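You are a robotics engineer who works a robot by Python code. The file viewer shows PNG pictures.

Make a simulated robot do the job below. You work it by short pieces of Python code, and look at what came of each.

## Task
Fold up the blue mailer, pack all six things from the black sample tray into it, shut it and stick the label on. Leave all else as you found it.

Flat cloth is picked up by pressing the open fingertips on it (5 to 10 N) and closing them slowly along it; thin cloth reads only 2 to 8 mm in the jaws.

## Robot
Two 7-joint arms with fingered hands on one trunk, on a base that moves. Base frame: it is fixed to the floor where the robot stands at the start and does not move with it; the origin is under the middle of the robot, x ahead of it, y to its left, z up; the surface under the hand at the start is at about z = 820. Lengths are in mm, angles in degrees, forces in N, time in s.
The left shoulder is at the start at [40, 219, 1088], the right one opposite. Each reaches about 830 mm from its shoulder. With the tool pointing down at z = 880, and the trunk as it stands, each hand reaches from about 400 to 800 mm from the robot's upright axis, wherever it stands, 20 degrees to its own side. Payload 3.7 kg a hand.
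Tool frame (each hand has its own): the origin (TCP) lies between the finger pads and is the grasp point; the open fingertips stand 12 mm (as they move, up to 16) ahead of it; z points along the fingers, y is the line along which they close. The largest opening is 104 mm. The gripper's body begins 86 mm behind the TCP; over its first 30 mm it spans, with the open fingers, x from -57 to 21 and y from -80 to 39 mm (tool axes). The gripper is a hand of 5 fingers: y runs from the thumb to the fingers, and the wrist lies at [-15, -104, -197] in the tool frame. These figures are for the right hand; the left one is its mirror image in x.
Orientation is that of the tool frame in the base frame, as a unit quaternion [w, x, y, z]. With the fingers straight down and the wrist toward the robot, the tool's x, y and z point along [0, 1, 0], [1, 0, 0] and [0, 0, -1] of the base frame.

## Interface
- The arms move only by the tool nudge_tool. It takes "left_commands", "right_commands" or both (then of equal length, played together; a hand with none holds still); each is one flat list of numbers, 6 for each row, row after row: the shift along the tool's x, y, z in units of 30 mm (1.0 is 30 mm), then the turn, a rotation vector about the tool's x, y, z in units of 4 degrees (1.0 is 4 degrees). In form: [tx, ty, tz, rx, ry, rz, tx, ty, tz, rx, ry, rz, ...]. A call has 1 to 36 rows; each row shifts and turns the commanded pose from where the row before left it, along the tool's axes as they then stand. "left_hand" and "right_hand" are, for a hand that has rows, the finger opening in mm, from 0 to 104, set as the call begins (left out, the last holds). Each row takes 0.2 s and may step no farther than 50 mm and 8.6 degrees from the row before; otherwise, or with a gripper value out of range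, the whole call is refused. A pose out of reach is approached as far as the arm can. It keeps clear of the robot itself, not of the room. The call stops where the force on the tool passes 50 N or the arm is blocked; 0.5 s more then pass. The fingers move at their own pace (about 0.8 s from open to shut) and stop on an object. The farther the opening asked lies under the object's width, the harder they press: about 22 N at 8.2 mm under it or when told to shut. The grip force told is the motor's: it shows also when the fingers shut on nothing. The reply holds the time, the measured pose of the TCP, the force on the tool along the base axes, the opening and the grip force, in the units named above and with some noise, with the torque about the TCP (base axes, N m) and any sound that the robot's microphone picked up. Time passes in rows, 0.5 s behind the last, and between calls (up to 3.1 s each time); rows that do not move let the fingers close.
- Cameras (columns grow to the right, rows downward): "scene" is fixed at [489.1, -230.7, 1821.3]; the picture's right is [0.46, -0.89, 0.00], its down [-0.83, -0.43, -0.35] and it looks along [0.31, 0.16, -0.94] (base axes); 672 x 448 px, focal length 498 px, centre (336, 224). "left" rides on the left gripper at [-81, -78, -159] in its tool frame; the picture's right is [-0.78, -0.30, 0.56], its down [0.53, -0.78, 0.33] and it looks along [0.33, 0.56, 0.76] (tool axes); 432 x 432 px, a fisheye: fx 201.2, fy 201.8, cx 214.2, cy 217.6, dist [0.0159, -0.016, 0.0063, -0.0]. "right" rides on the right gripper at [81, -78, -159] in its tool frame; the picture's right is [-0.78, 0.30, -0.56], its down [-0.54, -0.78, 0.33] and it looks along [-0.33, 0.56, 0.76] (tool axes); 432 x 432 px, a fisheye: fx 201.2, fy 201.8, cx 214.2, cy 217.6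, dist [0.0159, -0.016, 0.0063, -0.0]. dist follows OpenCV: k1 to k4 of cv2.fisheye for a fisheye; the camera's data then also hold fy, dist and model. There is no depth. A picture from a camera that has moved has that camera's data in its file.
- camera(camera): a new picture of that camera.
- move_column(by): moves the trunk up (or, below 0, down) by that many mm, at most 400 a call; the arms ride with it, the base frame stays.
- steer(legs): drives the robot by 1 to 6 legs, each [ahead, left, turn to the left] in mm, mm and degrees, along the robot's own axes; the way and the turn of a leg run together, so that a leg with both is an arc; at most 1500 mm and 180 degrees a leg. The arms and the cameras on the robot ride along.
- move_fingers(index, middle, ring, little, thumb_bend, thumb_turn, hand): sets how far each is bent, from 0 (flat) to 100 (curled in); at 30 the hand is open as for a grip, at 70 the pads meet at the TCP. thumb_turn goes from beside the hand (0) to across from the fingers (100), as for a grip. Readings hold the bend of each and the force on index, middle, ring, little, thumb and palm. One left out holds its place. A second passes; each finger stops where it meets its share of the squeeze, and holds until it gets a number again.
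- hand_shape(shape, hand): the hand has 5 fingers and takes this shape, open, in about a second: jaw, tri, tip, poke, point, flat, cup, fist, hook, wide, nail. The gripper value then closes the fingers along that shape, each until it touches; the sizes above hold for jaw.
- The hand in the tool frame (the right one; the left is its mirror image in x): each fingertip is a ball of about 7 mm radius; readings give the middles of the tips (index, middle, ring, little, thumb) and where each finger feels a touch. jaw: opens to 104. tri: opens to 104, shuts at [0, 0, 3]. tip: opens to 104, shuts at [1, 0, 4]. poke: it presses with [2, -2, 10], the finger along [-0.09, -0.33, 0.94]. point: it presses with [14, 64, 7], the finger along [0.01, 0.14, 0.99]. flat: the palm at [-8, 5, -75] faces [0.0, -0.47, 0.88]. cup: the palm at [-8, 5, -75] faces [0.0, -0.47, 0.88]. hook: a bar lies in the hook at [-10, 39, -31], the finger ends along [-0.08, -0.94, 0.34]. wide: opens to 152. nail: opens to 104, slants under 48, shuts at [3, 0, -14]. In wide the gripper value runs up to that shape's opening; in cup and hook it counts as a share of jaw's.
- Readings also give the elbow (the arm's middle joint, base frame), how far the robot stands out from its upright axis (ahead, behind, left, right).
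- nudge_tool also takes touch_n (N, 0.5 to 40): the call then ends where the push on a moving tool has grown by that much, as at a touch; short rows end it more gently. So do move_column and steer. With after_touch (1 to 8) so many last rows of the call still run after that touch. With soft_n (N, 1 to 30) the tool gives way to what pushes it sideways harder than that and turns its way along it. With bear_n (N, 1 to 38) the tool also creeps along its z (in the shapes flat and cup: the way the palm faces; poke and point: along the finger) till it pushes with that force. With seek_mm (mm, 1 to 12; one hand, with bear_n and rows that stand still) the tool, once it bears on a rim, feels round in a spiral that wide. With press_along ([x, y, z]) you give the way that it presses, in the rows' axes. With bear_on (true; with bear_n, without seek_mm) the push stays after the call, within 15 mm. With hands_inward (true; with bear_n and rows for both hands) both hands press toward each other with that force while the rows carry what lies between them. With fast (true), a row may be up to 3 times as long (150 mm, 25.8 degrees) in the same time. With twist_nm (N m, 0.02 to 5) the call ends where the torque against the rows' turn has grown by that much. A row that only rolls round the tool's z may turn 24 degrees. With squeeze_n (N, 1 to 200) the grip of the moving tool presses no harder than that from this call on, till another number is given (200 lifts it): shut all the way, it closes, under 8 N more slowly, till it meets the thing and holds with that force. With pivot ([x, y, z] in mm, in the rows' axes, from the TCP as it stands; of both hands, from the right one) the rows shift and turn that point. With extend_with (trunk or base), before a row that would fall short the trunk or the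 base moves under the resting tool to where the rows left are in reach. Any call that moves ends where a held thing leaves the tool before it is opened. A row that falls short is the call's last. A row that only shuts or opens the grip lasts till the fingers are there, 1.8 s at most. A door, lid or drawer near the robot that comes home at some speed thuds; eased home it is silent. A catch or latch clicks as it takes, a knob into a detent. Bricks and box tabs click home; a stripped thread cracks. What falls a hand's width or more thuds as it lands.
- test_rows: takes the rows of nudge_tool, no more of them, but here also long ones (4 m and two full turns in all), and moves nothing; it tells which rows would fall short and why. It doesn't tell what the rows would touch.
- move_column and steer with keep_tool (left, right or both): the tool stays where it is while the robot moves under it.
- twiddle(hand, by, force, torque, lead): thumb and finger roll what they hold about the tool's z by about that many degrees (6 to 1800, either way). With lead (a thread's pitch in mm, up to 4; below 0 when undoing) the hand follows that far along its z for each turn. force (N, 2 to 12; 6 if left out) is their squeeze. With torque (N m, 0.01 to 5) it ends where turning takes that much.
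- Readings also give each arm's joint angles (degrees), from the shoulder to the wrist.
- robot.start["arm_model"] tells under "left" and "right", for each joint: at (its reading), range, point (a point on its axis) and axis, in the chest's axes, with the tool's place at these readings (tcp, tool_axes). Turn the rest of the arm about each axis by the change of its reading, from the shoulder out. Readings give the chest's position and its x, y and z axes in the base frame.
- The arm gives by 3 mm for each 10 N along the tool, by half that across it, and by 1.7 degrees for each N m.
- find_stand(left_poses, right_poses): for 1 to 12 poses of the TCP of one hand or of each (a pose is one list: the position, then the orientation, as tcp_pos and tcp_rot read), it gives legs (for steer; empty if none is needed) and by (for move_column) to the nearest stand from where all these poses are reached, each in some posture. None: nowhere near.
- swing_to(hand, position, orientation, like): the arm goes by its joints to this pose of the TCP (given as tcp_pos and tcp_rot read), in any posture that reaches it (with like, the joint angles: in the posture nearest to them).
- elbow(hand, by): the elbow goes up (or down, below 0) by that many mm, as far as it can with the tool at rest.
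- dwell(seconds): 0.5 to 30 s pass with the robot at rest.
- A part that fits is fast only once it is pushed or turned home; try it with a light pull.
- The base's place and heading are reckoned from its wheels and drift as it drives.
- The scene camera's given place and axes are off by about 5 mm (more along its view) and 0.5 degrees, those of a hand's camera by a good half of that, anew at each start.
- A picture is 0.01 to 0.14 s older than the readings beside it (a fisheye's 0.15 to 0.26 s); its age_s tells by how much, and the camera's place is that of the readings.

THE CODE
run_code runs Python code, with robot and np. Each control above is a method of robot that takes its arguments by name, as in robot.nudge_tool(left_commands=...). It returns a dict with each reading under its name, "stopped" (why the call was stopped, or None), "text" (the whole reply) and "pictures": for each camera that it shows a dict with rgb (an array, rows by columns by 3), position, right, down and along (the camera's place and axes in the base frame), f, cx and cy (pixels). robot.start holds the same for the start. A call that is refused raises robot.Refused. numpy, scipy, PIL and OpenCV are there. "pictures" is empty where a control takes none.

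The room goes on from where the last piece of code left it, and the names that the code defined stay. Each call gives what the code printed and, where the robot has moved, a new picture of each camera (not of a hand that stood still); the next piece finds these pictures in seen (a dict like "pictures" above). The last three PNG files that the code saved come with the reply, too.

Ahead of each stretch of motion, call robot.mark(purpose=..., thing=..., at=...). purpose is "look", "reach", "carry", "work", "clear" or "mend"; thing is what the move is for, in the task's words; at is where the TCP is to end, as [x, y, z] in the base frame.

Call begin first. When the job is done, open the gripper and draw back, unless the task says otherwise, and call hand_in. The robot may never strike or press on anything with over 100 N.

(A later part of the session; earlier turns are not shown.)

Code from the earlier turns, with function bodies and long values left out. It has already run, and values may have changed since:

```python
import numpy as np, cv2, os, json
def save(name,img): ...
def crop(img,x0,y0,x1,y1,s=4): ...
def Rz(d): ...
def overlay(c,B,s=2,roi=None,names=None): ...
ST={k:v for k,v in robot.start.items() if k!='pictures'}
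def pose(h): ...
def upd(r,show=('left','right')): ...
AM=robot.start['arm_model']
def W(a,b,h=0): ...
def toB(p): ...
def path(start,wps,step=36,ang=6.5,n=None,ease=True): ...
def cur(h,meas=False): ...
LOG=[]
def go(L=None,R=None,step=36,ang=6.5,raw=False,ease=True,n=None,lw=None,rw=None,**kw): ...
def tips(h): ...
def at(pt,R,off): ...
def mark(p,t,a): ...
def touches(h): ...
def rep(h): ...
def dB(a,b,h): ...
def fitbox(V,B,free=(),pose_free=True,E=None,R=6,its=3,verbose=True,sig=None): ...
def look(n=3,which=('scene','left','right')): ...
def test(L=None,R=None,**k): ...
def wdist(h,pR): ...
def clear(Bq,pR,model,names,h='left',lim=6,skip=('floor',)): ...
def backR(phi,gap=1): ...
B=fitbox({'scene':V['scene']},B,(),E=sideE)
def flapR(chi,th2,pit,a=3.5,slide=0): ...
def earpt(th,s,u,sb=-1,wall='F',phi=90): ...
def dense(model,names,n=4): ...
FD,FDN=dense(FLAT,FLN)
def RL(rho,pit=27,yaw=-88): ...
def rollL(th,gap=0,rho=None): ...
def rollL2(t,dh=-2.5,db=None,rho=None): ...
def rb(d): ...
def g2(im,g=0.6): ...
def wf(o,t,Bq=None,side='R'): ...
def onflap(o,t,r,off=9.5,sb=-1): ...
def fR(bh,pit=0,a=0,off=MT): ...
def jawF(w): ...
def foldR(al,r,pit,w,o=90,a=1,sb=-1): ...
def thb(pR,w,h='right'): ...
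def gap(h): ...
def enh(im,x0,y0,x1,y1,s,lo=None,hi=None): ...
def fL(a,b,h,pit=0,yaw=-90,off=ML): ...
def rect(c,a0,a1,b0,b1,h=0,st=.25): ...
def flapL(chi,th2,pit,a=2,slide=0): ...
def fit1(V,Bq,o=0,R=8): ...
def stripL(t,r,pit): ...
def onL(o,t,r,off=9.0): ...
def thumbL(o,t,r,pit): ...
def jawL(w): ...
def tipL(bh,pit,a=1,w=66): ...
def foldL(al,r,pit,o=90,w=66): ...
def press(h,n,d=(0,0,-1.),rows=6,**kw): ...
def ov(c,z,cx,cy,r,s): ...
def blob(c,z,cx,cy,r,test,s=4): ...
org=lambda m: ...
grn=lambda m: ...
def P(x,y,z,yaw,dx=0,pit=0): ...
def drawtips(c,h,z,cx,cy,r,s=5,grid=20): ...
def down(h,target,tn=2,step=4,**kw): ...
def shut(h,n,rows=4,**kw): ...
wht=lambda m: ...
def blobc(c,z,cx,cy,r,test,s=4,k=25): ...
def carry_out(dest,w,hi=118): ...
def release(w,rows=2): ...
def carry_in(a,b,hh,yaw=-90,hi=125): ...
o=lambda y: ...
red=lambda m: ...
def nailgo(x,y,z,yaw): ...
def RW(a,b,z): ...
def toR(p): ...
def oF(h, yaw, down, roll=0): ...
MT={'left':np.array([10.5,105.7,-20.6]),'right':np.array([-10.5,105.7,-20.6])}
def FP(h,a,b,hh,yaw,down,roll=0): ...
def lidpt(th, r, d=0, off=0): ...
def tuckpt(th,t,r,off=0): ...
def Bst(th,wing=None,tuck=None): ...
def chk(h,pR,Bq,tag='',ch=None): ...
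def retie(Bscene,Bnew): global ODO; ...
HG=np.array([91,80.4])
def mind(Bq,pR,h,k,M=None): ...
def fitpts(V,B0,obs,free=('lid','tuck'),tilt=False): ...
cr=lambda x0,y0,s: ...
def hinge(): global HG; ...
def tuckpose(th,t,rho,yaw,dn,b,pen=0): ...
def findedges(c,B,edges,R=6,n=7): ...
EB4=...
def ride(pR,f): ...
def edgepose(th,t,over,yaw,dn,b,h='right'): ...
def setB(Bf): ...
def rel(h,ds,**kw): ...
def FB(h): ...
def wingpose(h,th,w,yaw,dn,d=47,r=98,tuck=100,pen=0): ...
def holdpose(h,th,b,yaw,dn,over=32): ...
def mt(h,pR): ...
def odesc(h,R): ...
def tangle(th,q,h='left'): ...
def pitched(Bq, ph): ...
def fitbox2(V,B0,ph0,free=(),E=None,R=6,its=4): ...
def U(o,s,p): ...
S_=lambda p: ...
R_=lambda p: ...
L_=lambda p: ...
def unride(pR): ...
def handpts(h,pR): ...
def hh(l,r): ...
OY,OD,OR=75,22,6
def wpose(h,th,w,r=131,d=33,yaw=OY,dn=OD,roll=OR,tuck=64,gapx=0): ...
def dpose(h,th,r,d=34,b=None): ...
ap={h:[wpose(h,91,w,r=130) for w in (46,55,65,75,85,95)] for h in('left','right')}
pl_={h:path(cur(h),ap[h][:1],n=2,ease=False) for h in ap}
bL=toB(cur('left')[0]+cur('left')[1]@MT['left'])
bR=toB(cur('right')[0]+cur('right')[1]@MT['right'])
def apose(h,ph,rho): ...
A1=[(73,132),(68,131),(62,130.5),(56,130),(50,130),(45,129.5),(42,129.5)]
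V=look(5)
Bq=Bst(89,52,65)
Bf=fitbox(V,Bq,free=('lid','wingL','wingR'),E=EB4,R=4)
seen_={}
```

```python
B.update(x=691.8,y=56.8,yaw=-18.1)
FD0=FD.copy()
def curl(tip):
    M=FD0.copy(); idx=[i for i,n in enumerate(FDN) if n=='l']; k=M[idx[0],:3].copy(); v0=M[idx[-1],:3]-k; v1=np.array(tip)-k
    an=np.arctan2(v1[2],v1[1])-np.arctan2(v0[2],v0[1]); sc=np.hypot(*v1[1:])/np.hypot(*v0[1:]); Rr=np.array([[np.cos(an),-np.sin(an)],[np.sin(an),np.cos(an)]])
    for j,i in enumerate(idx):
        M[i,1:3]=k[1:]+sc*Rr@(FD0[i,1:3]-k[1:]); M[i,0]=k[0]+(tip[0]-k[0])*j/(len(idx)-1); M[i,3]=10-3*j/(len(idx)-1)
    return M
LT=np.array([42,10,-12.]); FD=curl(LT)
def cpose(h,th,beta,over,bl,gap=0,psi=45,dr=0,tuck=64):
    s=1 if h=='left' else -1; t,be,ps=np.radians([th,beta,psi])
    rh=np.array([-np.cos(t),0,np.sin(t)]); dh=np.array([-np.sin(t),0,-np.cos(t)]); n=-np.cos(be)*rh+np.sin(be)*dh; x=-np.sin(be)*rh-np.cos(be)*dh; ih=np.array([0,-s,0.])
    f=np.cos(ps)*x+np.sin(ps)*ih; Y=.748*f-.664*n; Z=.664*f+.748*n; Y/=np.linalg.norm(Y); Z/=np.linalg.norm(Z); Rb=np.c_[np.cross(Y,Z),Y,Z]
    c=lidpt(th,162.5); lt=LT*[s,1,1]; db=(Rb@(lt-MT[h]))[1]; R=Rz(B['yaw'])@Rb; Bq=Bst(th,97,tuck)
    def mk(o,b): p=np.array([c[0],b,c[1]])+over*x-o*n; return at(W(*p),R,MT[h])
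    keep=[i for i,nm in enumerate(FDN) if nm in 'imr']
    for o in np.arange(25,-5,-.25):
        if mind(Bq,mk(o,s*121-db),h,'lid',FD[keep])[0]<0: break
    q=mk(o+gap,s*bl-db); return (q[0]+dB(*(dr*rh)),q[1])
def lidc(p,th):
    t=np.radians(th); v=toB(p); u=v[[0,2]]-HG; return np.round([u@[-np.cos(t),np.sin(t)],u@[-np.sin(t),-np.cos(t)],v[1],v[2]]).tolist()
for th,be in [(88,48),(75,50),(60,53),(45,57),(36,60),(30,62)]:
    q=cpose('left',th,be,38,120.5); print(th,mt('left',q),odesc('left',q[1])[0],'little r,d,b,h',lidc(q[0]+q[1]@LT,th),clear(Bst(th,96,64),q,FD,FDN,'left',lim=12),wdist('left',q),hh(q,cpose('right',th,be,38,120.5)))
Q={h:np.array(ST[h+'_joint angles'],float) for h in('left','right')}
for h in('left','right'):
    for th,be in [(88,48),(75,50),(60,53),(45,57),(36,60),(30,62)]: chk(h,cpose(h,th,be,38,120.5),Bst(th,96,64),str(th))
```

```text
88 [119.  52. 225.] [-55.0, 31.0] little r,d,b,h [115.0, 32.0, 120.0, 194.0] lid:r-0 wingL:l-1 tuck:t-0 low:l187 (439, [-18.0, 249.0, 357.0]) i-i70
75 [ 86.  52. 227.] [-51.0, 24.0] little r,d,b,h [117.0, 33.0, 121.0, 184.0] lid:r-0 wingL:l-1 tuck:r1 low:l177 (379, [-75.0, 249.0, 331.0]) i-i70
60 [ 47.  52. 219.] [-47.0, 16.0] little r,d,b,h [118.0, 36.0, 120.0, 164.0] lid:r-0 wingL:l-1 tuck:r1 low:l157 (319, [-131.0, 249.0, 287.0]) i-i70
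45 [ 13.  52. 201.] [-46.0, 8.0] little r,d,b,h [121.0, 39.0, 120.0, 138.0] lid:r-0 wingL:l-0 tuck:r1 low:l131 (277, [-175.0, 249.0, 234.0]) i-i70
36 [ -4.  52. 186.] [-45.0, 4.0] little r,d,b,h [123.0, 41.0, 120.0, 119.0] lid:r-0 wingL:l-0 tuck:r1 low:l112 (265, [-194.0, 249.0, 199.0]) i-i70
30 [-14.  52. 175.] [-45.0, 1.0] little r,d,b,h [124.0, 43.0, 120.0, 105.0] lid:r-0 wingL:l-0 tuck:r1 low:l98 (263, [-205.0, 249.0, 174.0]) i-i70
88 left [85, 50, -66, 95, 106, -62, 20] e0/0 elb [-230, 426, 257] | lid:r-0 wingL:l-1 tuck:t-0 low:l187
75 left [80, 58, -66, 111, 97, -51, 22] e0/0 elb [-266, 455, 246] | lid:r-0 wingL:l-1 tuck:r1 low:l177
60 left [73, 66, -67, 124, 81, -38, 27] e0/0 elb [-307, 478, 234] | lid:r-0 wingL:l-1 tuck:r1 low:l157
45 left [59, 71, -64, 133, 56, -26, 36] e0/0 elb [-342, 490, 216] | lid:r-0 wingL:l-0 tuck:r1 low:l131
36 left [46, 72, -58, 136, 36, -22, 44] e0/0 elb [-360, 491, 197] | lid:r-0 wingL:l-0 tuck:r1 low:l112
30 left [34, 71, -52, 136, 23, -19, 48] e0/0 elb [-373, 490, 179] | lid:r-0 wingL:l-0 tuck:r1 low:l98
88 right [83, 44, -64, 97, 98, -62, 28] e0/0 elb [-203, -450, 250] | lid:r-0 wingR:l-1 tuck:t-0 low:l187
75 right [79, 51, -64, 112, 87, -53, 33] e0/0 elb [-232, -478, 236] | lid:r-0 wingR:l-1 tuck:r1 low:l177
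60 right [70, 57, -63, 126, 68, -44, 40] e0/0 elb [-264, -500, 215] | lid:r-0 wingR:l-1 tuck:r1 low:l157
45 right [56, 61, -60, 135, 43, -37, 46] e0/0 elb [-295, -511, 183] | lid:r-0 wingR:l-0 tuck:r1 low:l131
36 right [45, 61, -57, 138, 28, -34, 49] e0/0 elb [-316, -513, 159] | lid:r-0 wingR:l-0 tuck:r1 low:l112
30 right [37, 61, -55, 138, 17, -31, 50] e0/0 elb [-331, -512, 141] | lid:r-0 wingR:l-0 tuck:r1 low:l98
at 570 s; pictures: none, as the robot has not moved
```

```python
def perf(Bq,q,h,k='lid'):
    o=[]
    for nm in 'imrlt':
        idx=[i for i,n in enumerate(FDN) if n==nm]; d,_,p=mind(Bq,q,h,k,FD[idx]); o.append(f'{nm}{d:.0f}@{p[1]:.0f}')
    return ' '.join(o)
print(AM['left']['range'])
for psi,over,lt in [(45,38,10),(45,28,10),(45,24,20),(38,32,10),(38,28,20),(52,22,10),(52,18,20)]:
    LT=np.array([42,lt,-12.]); FD=curl(LT)
    for th,be in [(88,48),(34,62)]:
        q=cpose('left',th,be,over,120.5,psi=psi); print(psi,over,lt,th,mt('left',q),'little',lidc(q[0]+q[1]@LT,th),perf(Bst(th,96,64),q,'left'),'| tuck',perf(Bst(th,96,64),q,'left','tuck'),wdist('left',q)[0])
```

```text
[[-66.0, 170.0], [-23.0, 147.0], [-147.0, 147.0], [2.0, 144.0], [-164.0, 164.0], [-115.0, 115.0], [-172.0, 172.0]]
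45 38 10 88 [119.  52. 225.] little [115.0, 32.0, 120.0, 194.0] i2@58 m3@90 r-0@118 l12@135 t28@53 | tuck i2@58 m3@90 r1@116 l17@136 t-0@108 439
45 38 10 34 [ -7.  52. 181.] little [124.0, 43.0, 120.0, 114.0] i3@60 m3@90 r-0@118 l13@135 t28@53 | tuck i3@60 m3@90 r1@116 l16@136 t14@53 263
45 28 10 88 [111.  52. 231.] little [121.0, 40.0, 120.0, 200.0] i1@48 m2@80 r-0@108 l17@135 t38@53 | tuck i1@48 m2@80 r-0@108 l16@136 t3@97 432
45 28 10 34 [-18.  52. 180.] little [132.0, 49.0, 120.0, 113.0] i1@48 m2@80 r-0@108 l17@136 t38@53 | tuck i1@48 m2@80 r-0@108 l15@135 t18@53 254
45 24 20 88 [108.  57. 234.] little [125.0, 34.0, 120.0, 204.0] i1@48 m2@80 r-0@109 l19@136 t42@59 | tuck i1@48 m2@80 r-0@109 l18@137 t5@97 431
45 24 20 34 [-22.  57. 180.] little [134.0, 43.0, 120.0, 119.0] i1@50 m2@80 r-0@109 l19@138 t42@59 | tuck i1@50 m2@80 r-0@109 l17@136 t20@59 251
38 32 10 88 [114.  55. 228.] little [124.0, 43.0, 120.0, 203.0] i0@52 m2@79 r-0@106 l19@133 t34@48 | tuck i0@52 m2@79 r-0@106 l14@134 t3@91 421
38 32 10 34 [-14.  55. 180.] little [136.0, 51.0, 120.0, 114.0] i0@52 m2@79 r-0@106 l19@133 t33@48 | tuck i0@52 m2@79 r-0@106 l12@133 t15@48 232
38 28 20 88 [111.  60. 231.] little [127.0, 37.0, 120.0, 206.0] i0@52 m2@82 r-0@106 l21@136 t38@52 | tuck i0@52 m2@82 r-0@106 l16@136 t5@90 419
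38 28 20 34 [-18.  60. 180.] little [137.0, 45.0, 121.0, 120.0] i0@52 m2@82 r-0@108 l20@136 t37@52 | tuck i0@52 m2@82 r-0@108 l14@134 t18@52 229
52 22 10 88 [107.  49. 236.] little [120.0, 38.0, 121.0, 198.0] i1@43 m2@78 r-0@109 l16@136 t43@60 | tuck i1@43 m2@78 r-0@109 l18@136 t4@104 446
52 22 10 34 [-24.  49. 181.] little [130.0, 48.0, 120.0, 113.0] i1@43 m2@78 r-0@113 l17@136 t43@60 | tuck i1@43 m2@78 r-0@109 l17@136 t20@107 277
52 18 20 88 [104.  55. 238.] little [123.0, 33.0, 120.0, 202.0] i3@49 m2@78 r-0@109 l18@135 t47@66 | tuck i3@49 m2@78 r-0@109 l20@139 t6@103 444
52 18 20 34 [-28.  55. 181.] little [132.0, 42.0, 121.0, 119.0] i3@49 m2@78 r-0@112 l19@140 t47@66 | tuck i3@49 m2@78 r-0@112 l19@138 t22@107 275
at 570 s; pictures: none, as the robot has not moved
```

```python
LT=np.array([42,10,-12.]); FDc=curl(LT); FD=FDc
PSI,OV=46,31
hov={h:cpose(h,88,48,OV,161,gap=9,psi=PSI) for h in('left','right')}
print(mt('left',hov['left']))
tr={}
for h in hov:
    s=1 if h=='left' else -1
    tr[h]=[FP(h,-5,s*165,185,-s*73,23,6),FP(h,25,s*190,240,-s*68,25,6),FP(h,85,s*160,265,-s*60,29,10),(hov[h][0]+dB(4,s*12,10),hov[h][1]),hov[h]]
Bq=Bst(88,55,65)
for q in path(pose('left'),tr['left'],24,5): print(mt('left',q),clear(Bq,q,FD0,FDN,'left',lim=20))
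for y in (70,55,40,25,10): print(y,clear(Bq,hov['left'],curl([42+(14 if y>60 else 0),y,-12-(18 if y>60 else 4 if y>50 else 0)]),FDN,'left',lim=20))
arcp={h:[cpose(h,th,be,OV,120.5,psi=PSI) for th,be in [(88,48),(75,50),(60,54),(45,59),(34,63)]] for h in hov}
test(L=tr['left']+arcp['left'],R=tr['right']+arcp['right'],step=30)
```

```text
[120.  92. 236.]
[ -7. 135. 171.] wingL:r7 low:r162
[ -7. 159. 180.] wingL:r13 low:r171
[ -0. 172. 194.]  low:r186
[ 10. 182. 216.]  low:r208
[ 23. 189. 237.]  low:r229
[ 42. 188. 251.]  low:r242
[ 67. 175. 262.]  low:r253
[ 85. 160. 265.]  low:r256
[ 95. 150. 263.]  low:r252
[104. 140. 260.]  low:r248
[111. 130. 257.] lid:i19 tuck:i20 low:l243
[117. 121. 253.] lid:i18 tuck:i18 low:l237
[121. 111. 249.] lid:i19 tuck:i19 low:l230
[123. 100. 244.] lid:i18 tuck:i18 low:l223
[120.  92. 236.] lid:i10 wingL:m16 tuck:i10 low:l215
70 lid:i10 wingL:m16 tuck:i10 low:l210
55 lid:i10 wingL:l15 tuck:i10 low:l204
40 lid:i10 wingL:l12 tuck:i10 low:l199
25 lid:i10 wingL:l11 tuck:i10 low:l198
10 lid:i10 wingL:l11 tuck:i10 low:l197
20 rows: every row is in reach
at 570 s; pictures: scene
```

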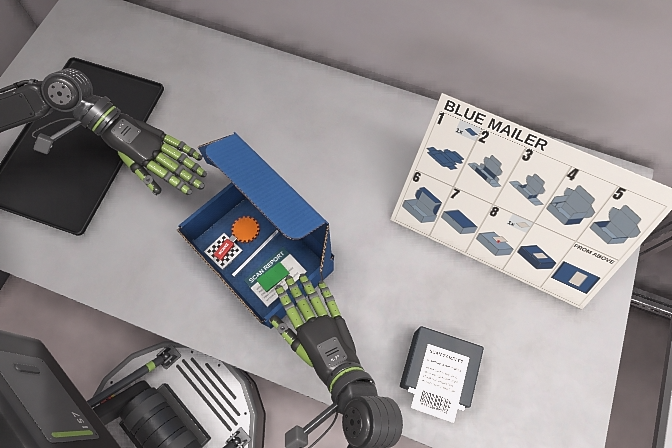

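```python
mark('mend','lid and wings of the mailer',hov['right'][0])
r=go(L=tr['left'],R=tr['right'],step=28)
for h in ('left','right'):
    r=robot.move_fingers(little=67,hand=h); upd(r,(h,)); LOG.append(r); print(ST[h+'_bend'],ST[h+'_fingertips'],ST[h+'_shape'])
for h in ('left','right'): print(h,mt(h,pose(h)),lidc(tips(h)[3],88))
V=look(4)
Bq=Bst(88,55,65)
Bf=fitbox(V,Bq,free=('lid','wingL','wingR'),E=EB4,R=4)
for k in V: fitbox({k:V[k]},Bf,free=('lid',),E=EB4,R=4)
save('a.png',g2(overlay(V['scene'],Bf,4,(150,90,370,340)),.7))
save('b.png',np.hstack([g2(overlay(V['left'],Bf,2),.7),g2(overlay(V['right'],Bf,2),.7)]))
```

```text
t 572.9 stopped: None | left joints allow a turn about the tool's z of: [90.0, -150.0] / right joints allow a turn about the tool's z of: [150.0, -100.0]
  left pos [753.3, 173.3, 1038.2] F [-0.1, 0.1, 0.3] M [-0.01, 0.01, 0.04] w 0.0 ff [0.0, 0.0, 0.0, 0.0, 0.0, 0.1] gf 0.1
  right pos [668.6, -74.8, 1036.6] F [0.3, 0.4, -0.1] M [0.0, -0.01, 0.01] w 0.0 ff [0.0, 0.0, 0.0, 0.0, 0.0, 0.1] gf 0.2
   left rows 13 box [ 22.3 129.8 215.3] err [ 0.2 -1.8  0.9] 0.3
   right rows 13 box [  18.8 -132.3  213.7] err [-2.8  0.1 -0.7] 0.4
t 574.2 stopped: None | 
  left pos [753.3, 173.7, 1038.1] F [0.5, -0.1, 0.2] M [-0.02, 0.02, -0.02] w 38.3 ff [0.0, 0.0, 0.0, 0.1, 0.0, 0.0] gf 0.0
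[0.0, 3.0, 0.0, 17.0, 32.0, 0.0] [[-11.8, 95.6, -23.8], [10.4, 100.6, -12.0], [33.3, 97.2, -23.9], [58.2, 65.3, -27.4], [-40.0, 56.9, -47.3]] fingers
t 575.5 stopped: None | 
  right pos [668.2, -74.9, 1037.1] F [-0.6, 0.1, 0.0] M [-0.03, 0.03, 0.0] w 38.9 ff [0.0, 0.0, 0.0, 0.0, 0.0, 0.0] gf 0.1
[0.0, 0.0, 0.0, 42.0, 70.0, 1.0] [[12.2, 96.1, -24.2], [-9.6, 104.0, -15.8], [-32.9, 98.0, -24.1], [-58.8, 41.2, -12.5], [40.4, 57.2, -47.1]] fingers
left [120.  90. 236.] [123.0, -13.0, 155.0, 203.0]
right [117. -93. 235.] [117.0, -1.0, -157.0, 197.0]
{'scene': 27, 'left': 46, 'right': 59} cost 52.2 [692.54  55.55 -18.05   4.17  51.48  51.19]
{'scene': 32} cost 14.9 [691.68  59.51 -17.89   5.49]
{'left': 40} cost 12.3 [693.05  56.84 -18.12   4.17]
{'right': 52} cost 13.0 [692.1   53.31 -17.98   4.27]
at 576 s; pictures: scene, right, left, a.png, b.png
```

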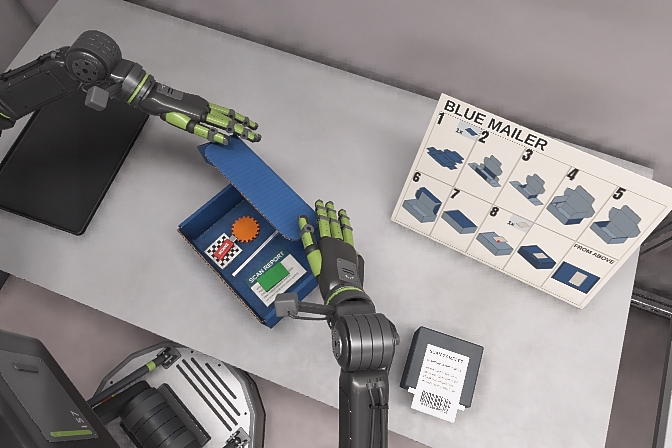

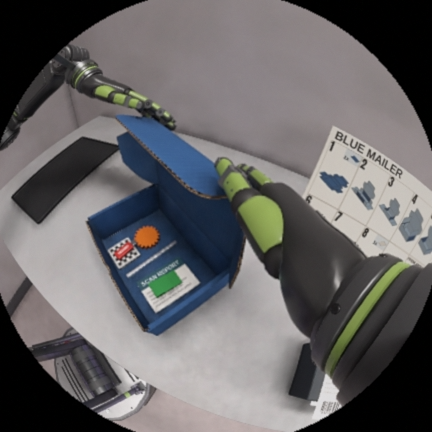

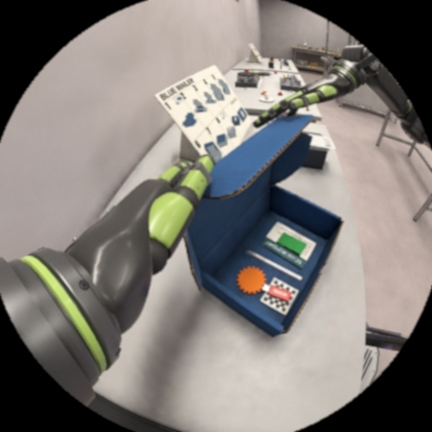

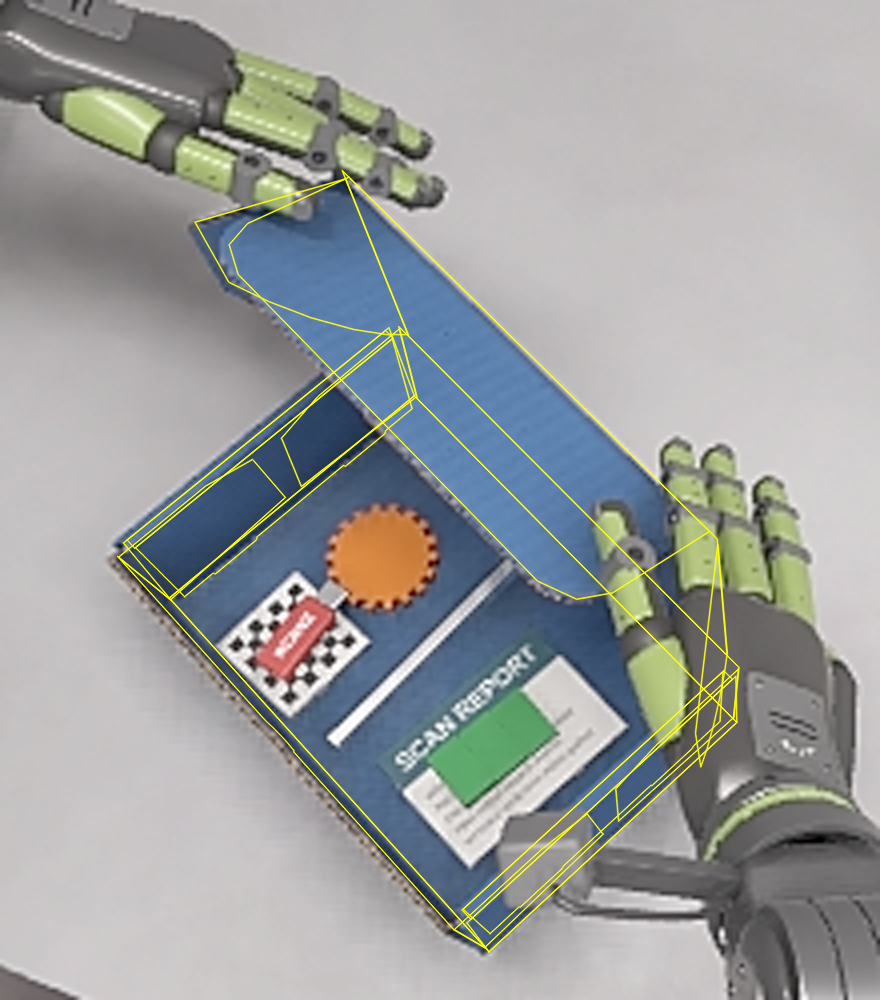

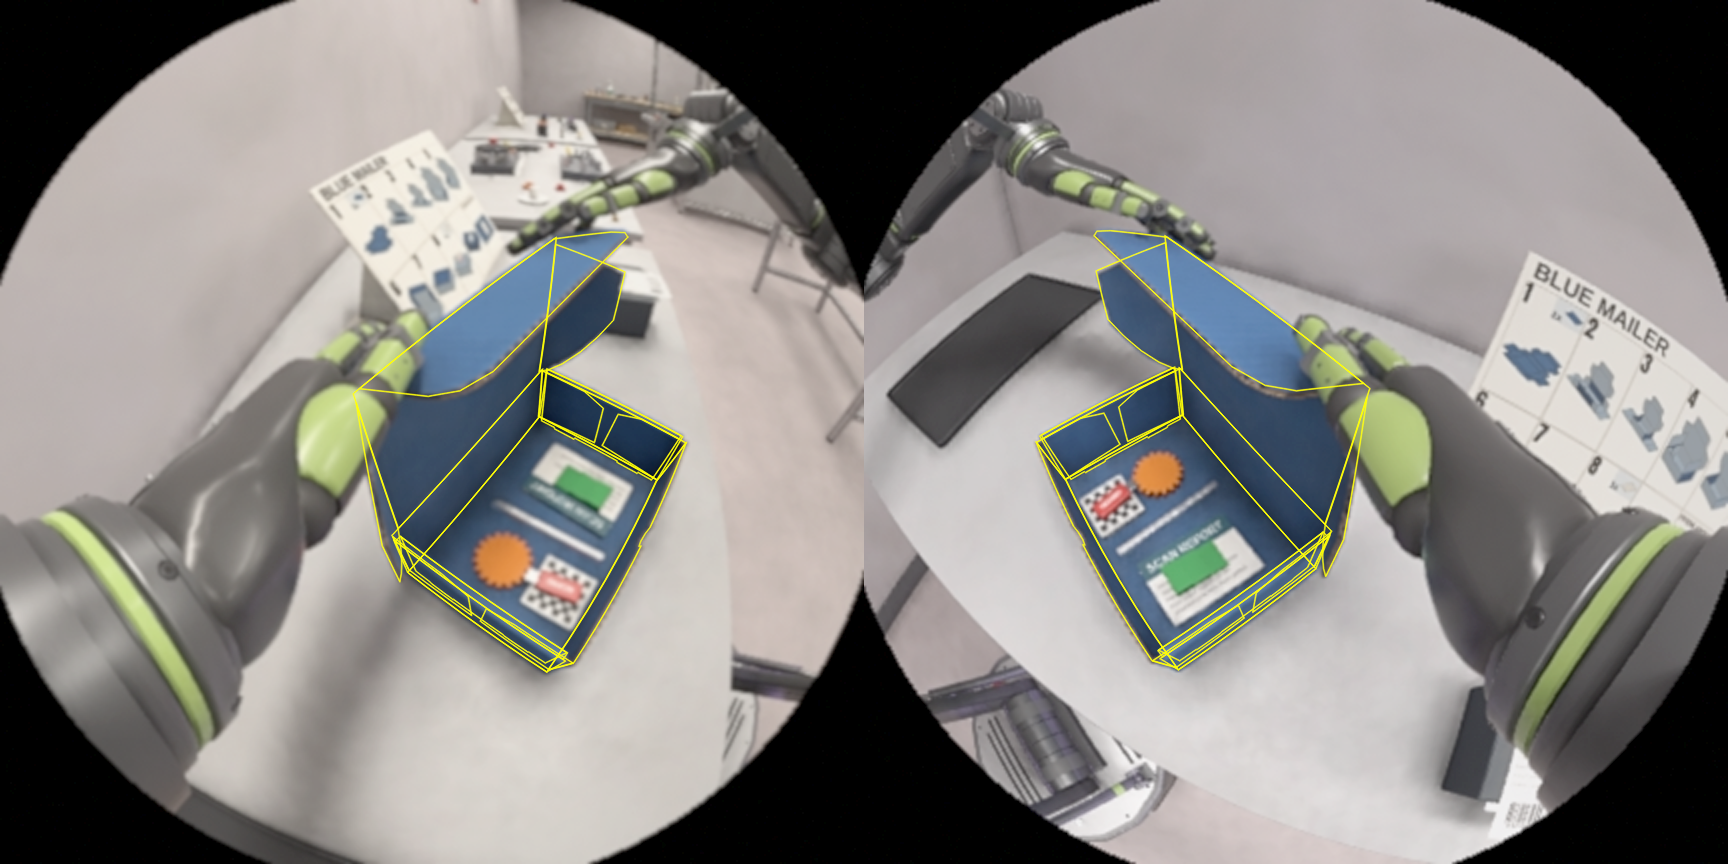

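```python
r=robot.dwell(seconds=0.5); upd(r); LOG.append(r)
for h in ('left','right'): print(h,ST[h+'_bend'],ST[h+'_fingertips'],mt(h,pose(h)),lidc(tips(h)[3],88.8))
```

```text
t 576.0 stopped: None | 
  left pos [753.3, 173.6, 1038.1] F [0.0, 0.3, -0.9] M [0.03, 0.03, 0.0] w 38.6 ff [0.0, 0.1, 0.0, 0.1, 0.1, 0.1] gf 0.0
  right pos [668.2, -74.9, 1037.1] F [0.3, 0.1, 0.2] M [-0.01, 0.01, 0.01] w 39.3 ff [0.1, 0.0, 0.1, 0.0, 0.1, 0.1] gf 0.0
left [0.0, 3.0, 0.0, 44.0, 33.0, 5.0] [[-11.8, 95.6, -23.8], [10.4, 100.6, -12.0], [33.3, 97.2, -23.9], [58.6, 41.8, -16.3], [-40.0, 56.9, -47.3]] [120.  90. 236.] [122.0, -5.0, 156.0, 202.0]
right [0.0, 0.0, 0.0, 55.0, 34.0, 6.0] [[12.2, 96.1, -24.2], [-9.6, 104.0, -15.8], [-32.9, 98.0, -24.1], [-52.9, 24.2, -9.9], [40.6, 57.8, -46.6]] [117. -93. 235.] [117.0, 18.0, -161.0, 197.0]
at 576 s; pictures: scene
```

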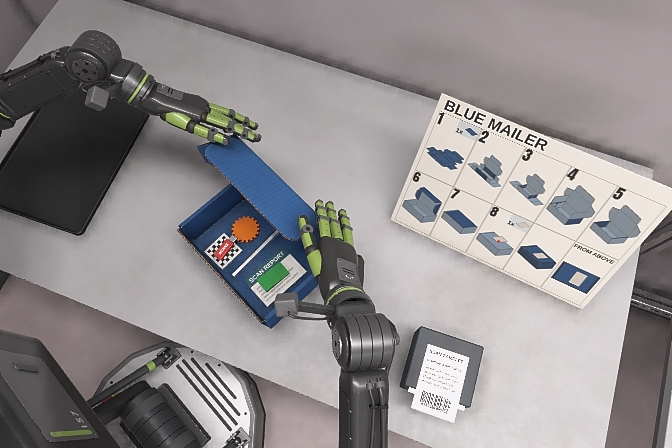

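```python
r=robot.nudge_tool(left_commands=[0]*12,right_commands=[0]*12,squeeze_n=200); upd(r); LOG.append(r)
for h in ('left','right'): print(h,ST[h+'_bend'],ST[h+'_fingertips'],mt(h,pose(h)),lidc(tips(h)[3],88.8))
```

```text
t 576.9 stopped: None | left joints allow a turn about the tool's z of: [90.0, -150.0] / right joints allow a turn about the tool's z of: [150.0, -100.0]
  left pos [753.3, 173.7, 1038.1] F [-0.9, 0.2, 0.1] M [-0.01, -0.03, -0.01] w 38.6 ff [0.2, 0.0, 0.0, 0.1, 0.1, 0.0] gf 0.1
  right pos [668.2, -74.9, 1037.1] F [-0.6, -0.1, 0.2] M [-0.02, -0.01, 0.02] w 39.3 ff [0.0, 0.1, 0.0, 0.1, 0.0, 0.0] gf 0.0
left [0.0, 3.0, 0.0, 59.0, 33.0, 5.0] [[-11.8, 95.6, -23.8], [10.4, 100.6, -12.0], [33.3, 97.2, -23.9], [52.3, 20.6, -12.1], [-40.0, 56.9, -47.3]] [120.  90. 236.] [120.0, 17.0, 161.0, 200.0]
right [0.0, 0.0, 0.0, 66.0, 34.0, 6.0] [[12.2, 96.1, -24.2], [-9.6, 104.0, -15.8], [-32.9, 98.0, -24.1], [-49.7, 12.8, -12.3], [40.6, 57.8, -46.6]] [117. -93. 235.] [120.0, 29.0, -166.0, 200.0]
at 577 s; pictures: scene
```

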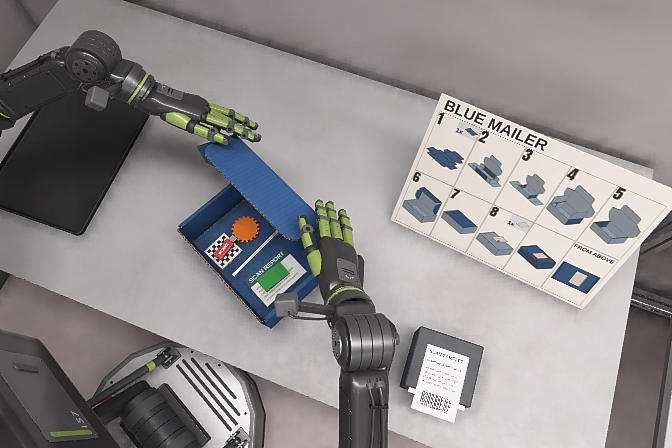

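```python
B.update(x=692.4,y=56.3,yaw=-18.05)
LT=np.array([49.7,12.3,-12.3]); FD=curl(LT); OV=29; BL=119.5
app={h:[cpose(h,88.8,48,OV,b,gap=g,psi=PSI) for b,g in [(148,10),(138,7.5),(128,4),(BL,1)]] for h in('left','right')}
for q in app['left']: print(mt('left',q),lidc(q[0]+q[1]@LT,88.8),perf(Bst(88.8,96,65),q,'left'),'|',perf(Bst(88.8,96,65),q,'left','tuck'))
mark('work','fold both wings in',app['right'][-1][0])
r=go(L=app['left'],R=app['right'],step=7)
for h in ('left','right'): print(h,ST[h+'_bend'],ST[h+'_fingertips'][3],mt(h,pose(h)),lidc(tips(h)[3],88.8),FB(h)); touches(h)
V=look(4)
Bq=Bst(88.5,97,65)
Bf=fitbox(V,Bq,free=('lid','wingL','wingR'),E=EB4,R=4)
for k in V: fitbox({k:V[k]},Bf,free=('lid','wingL','wingR'),E=EB4,R=4)
save('a.png',g2(overlay(V['scene'],Bf,4,(150,90,370,340)),.7))
save('b.png',np.hstack([g2(overlay(V['left'],Bf,3,(130,90,400,380)),.7),g2(overlay(V['right'],Bf,3,(32,90,302,380)),.7)]))
```

```text
[121.  74. 237.] [123.0, 25.0, 148.0, 202.0] i11@73 m12@106 r13@124 l32@151 t38@78 | i11@73 m12@106 r15@124 l38@158 t14@110
[119.  64. 235.] [121.0, 27.0, 138.0, 201.0] i8@61 m9@96 r8@119 l24@145 t38@68 | i8@61 m9@96 r9@117 l29@150 t11@109
[117.  54. 233.] [119.0, 30.0, 128.0, 198.0] i5@51 m6@83 r4@115 l17@139 t37@58 | i5@51 m6@83 r4@112 l20@140 t7@105
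[114.  46. 231.] [117.0, 32.0, 119.0, 196.0] i2@42 m3@74 r1@107 l11@132 t37@49 | i2@42 m3@74 r1@107 l14@133 t4@99
t 579.0 stopped: None | left joints allow a turn about the tool's z of: [100.0, -150.0] / right joints allow a turn about the tool's z of: [150.0, -100.0]
  left pos [735.2, 133.1, 1034.4] F [1.7, 3.4, 2.0] M [0.07, -0.03, 0.21] w 38.6 ff [0.0, 1.5, 0.0, 3.2, 0.0, 0.1] gf 2.3
  right pos [678.9, -30.2, 1035.6] F [-2.2, -1.4, -0.1] M [-0.06, 0.0, -0.15] w 39.3 ff [0.1, 0.2, 0.1, 2.8, 0.0, 0.1] gf 1.7
   left rows 8 box [ 16.9  86.3 211.5] err [1.2 0.2 0.6] 0.4
   right rows 8 box [ 14.  -86.4 212.7] err [-2.  -0.1  1.8] 0.6
left [0.0, 3.0, 0.0, 66.0, 33.0, 5.0] [50.8, 12.5, -13.1] [116.  47. 232.] [118.0, 30.0, 121.0, 197.0] [0.6 3.8 2. ]
   left_touch: [-, [11.6, 61.8, -38.3], -, [49.0, 17.0, -7.3], -]
    finger 1 box [ 83.2  79.7 242.7]
    finger 3 box [ 56.9 114.9 193.4]
right [0.0, 0.0, 0.0, 66.0, 34.0, 6.0] [-50.0, 12.1, -11.7] [113. -47. 232.] [118.0, 34.0, -120.0, 197.0] [-1.7 -2.  -0.1]
   right_touch: [-, -, -, [-47.0, 16.2, -7.3], -]
    finger 3 box [  52.1 -114.   195.2]
{'scene': 20, 'left': 38, 'right': 57} cost 44.1 [692.3   52.61 -18.76   6.13  98.27 103.7 ]
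{'scene': 27} cost 11.9 [692.09  58.66 -18.2   13.61 122.82 103.7 ]
{'left': 48} cost 9.0 [694.07  57.63 -17.98   6.31  98.27  99.07]
{'right': 60} cost 16.5 [692.5   51.87 -18.59   6.2   98.54 103.7 ]
at 579 s; pictures: scene, right, left, a.png, b.png
```

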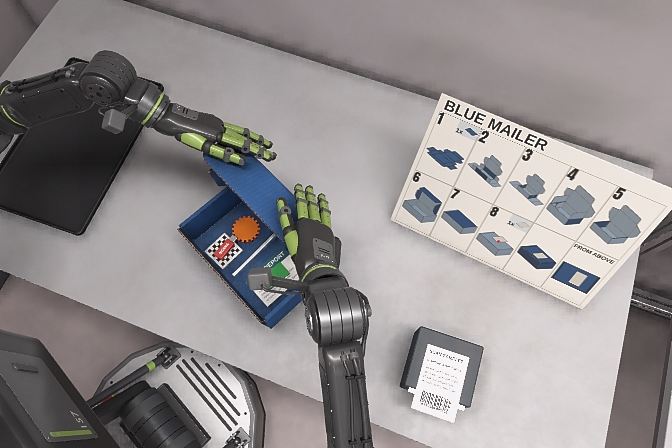

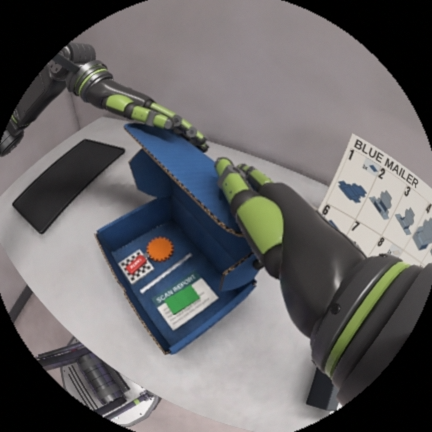

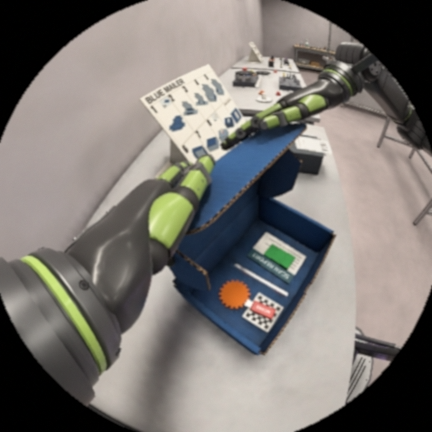

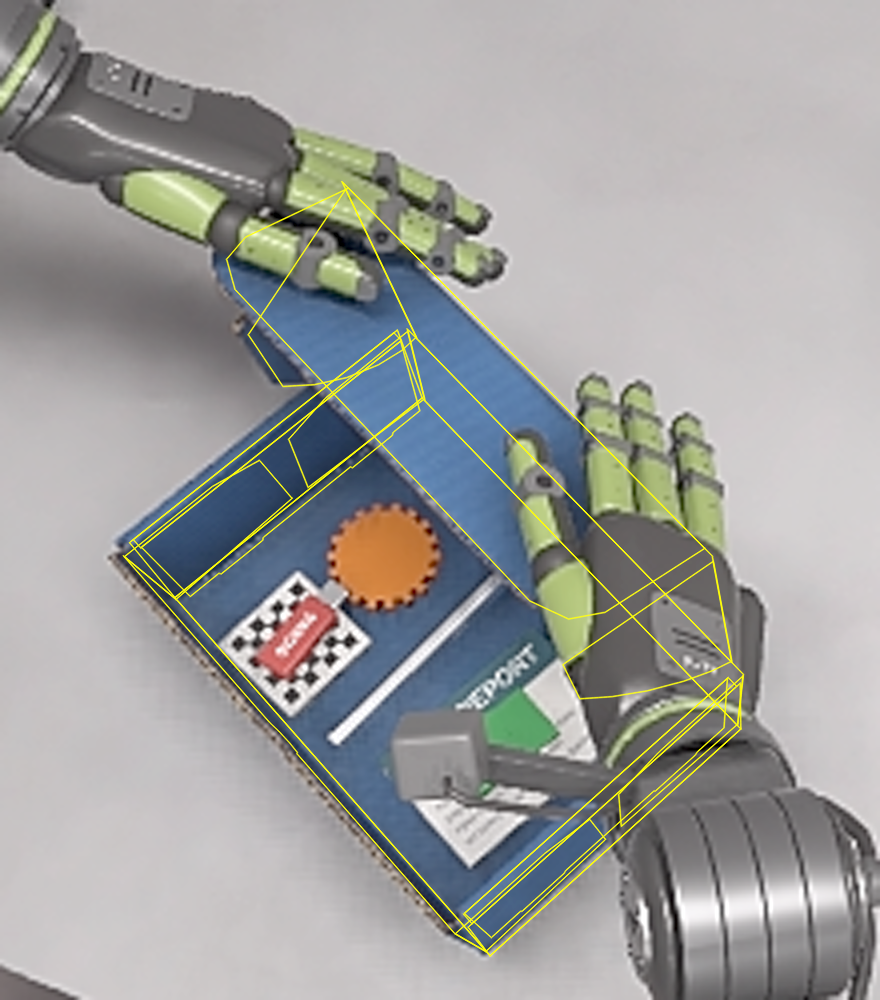

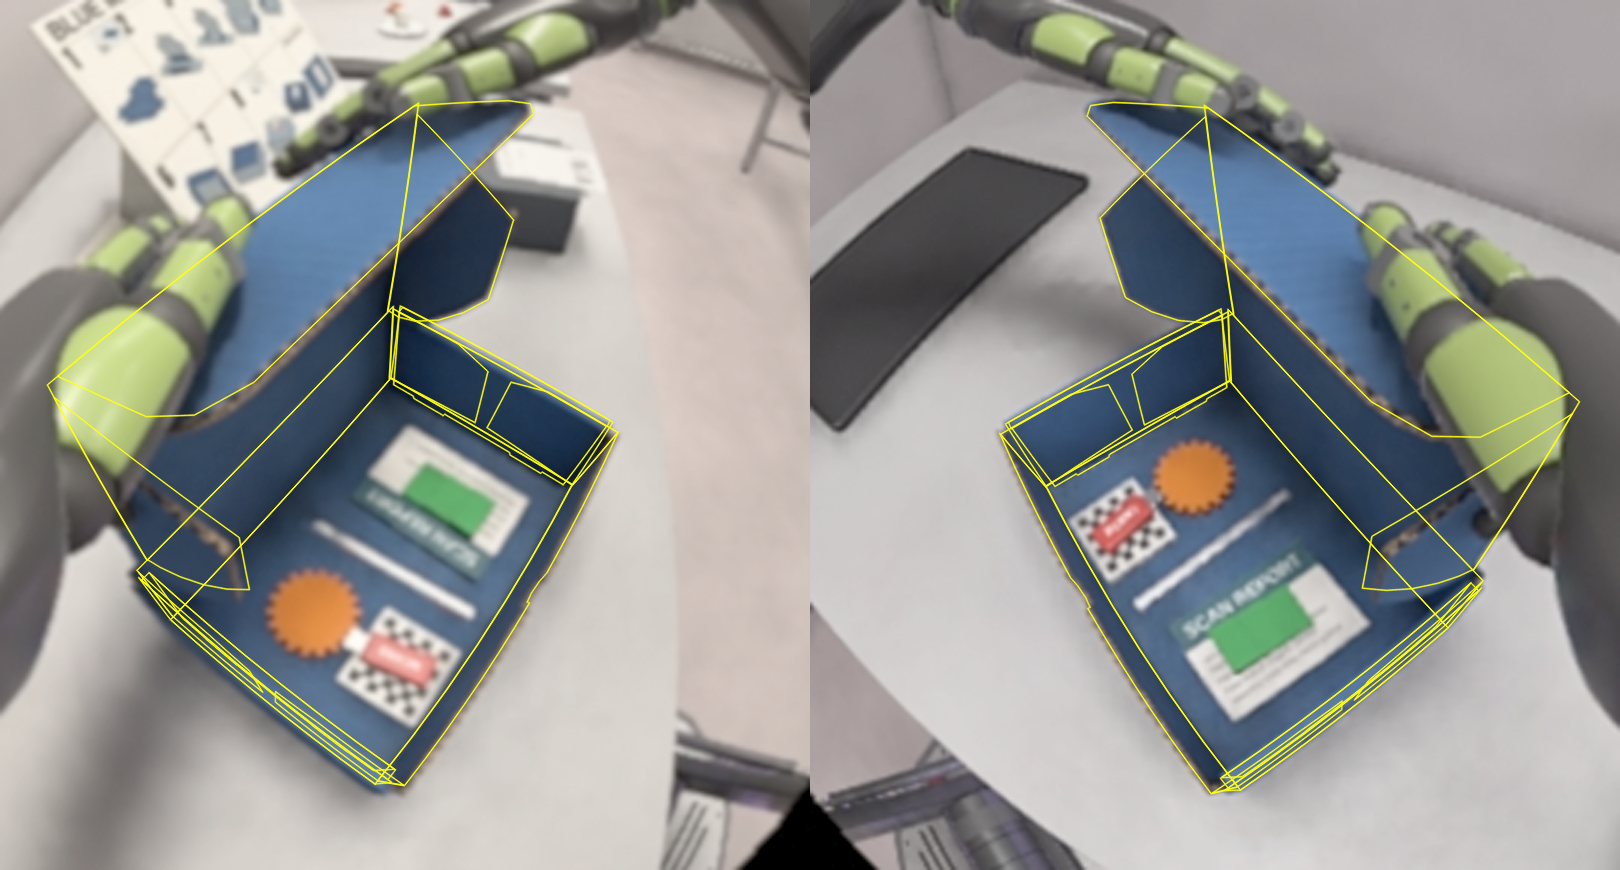

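```python
def beta_(th): return 48+(88-th)*10/54
def cp(h,th,dr,bl=BL): return cpose(h,th,beta_(th),OV,bl,gap=0,psi=PSI,dr=dr)
A=[(86,-2.5),(81,-3.5),(75,-4),(70,-4),(65,-4)]
mark('work','shut the lid with the wings inside',cp('right',*A[-1])[0])
r=go(L=[cp('left',*a) for a in A],R=[cp('right',*a) for a in A],step=7,ang=2.5)
for h in ('left','right'): print(h,ST[h+'_bend'],ST[h+'_fingertips'][3],mt(h,pose(h)),lidc(tips(h)[3],65),FB(h)); touches(h)
V=look(4)
Bq=Bst(66,97,65)
Bf=fitbox(V,Bq,free=('lid','tuck','wingL','wingR'),E=EB4,R=5)
for k in V: fitbox({k:V[k]},Bf,free=('lid','wingL','wingR'),E=EB4,R=4)
save('a.png',g2(overlay(V['scene'],Bf,4,(150,90,370,340)),.7))
save('b.png',np.hstack([g2(overlay(V['left'],Bf,3,(130,90,400,400)),.7),g2(overlay(V['right'],Bf,3,(32,90,302,400)),.7)]))
```

```text
t 581.8 stopped: None | left joints allow a turn about the tool's z of: [190.0, -190.0] / right joints allow a turn about the tool's z of: [140.0, -200.0]
  left pos [687.8, 146.8, 993.9] F [2.6, 2.1, 2.9] M [-0.05, -0.05, 0.09] w 38.3 ff [0.1, 2.0, 0.0, 2.6, 0.0, 0.0] gf 2.1
  right pos [630.3, -16.9, 994.6] F [-1.7, -2.1, 0.8] M [-0.01, -0.05, -0.18] w 39.3 ff [0.1, 0.9, 0.2, 2.5, 0.0, 0.1] gf 1.9
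   left rows 11 box [-32.4  84.6 171. ] err [ 0.9 -1.5  1.2] 0.6
   right rows 11 box [-36.4 -88.8 171.7] err [-3.4 -2.2  1.9] 0.5
left [0.0, 2.0, 0.0, 68.0, 33.0, 5.0] [47.0, 9.5, -12.5] [ 54.  45. 223.] [117.0, 38.0, 118.0, 170.0] [1.8 2.8 2.9]
   left_touch: [-, [10.0, 55.8, -45.7], -, [46.7, 17.7, -10.3], -]
    finger 1 box [ 13.4  83.4 227.6]
    finger 3 box [ 10.1 112.8 171.2]
right [0.0, 0.0, 0.0, 66.0, 34.0, 6.0] [-49.7, 14.4, -12.9] [ 50. -49. 223.] [118.0, 36.0, -122.0, 171.0] [-1.  -2.5  0.8]
   right_touch: [-, [-10.3, 61.0, -43.3], -, [-48.4, 21.7, -12.1], -]
    finger 1 box [ 14.5 -83.7 227.3]
    finger 3 box [  10.4 -116.6  173.7]
{'scene': 26, 'left': 29, 'right': 43} cost 50.0 [683.21  52.25 -17.    29.25  36.28  97.57 102.82]
{'scene': 24} cost 3.1 [685.46  55.06 -16.62  29.06  97.57 102.82]
{'left': 32} cost 5.1 [685.18  57.09 -16.33  29.47  97.57  98.53]
{'right': 42} cost 7.0 [683.37  51.79 -17.04  29.53  97.46 102.82]
at 582 s; pictures: scene, right, left, a.png, b.png
```

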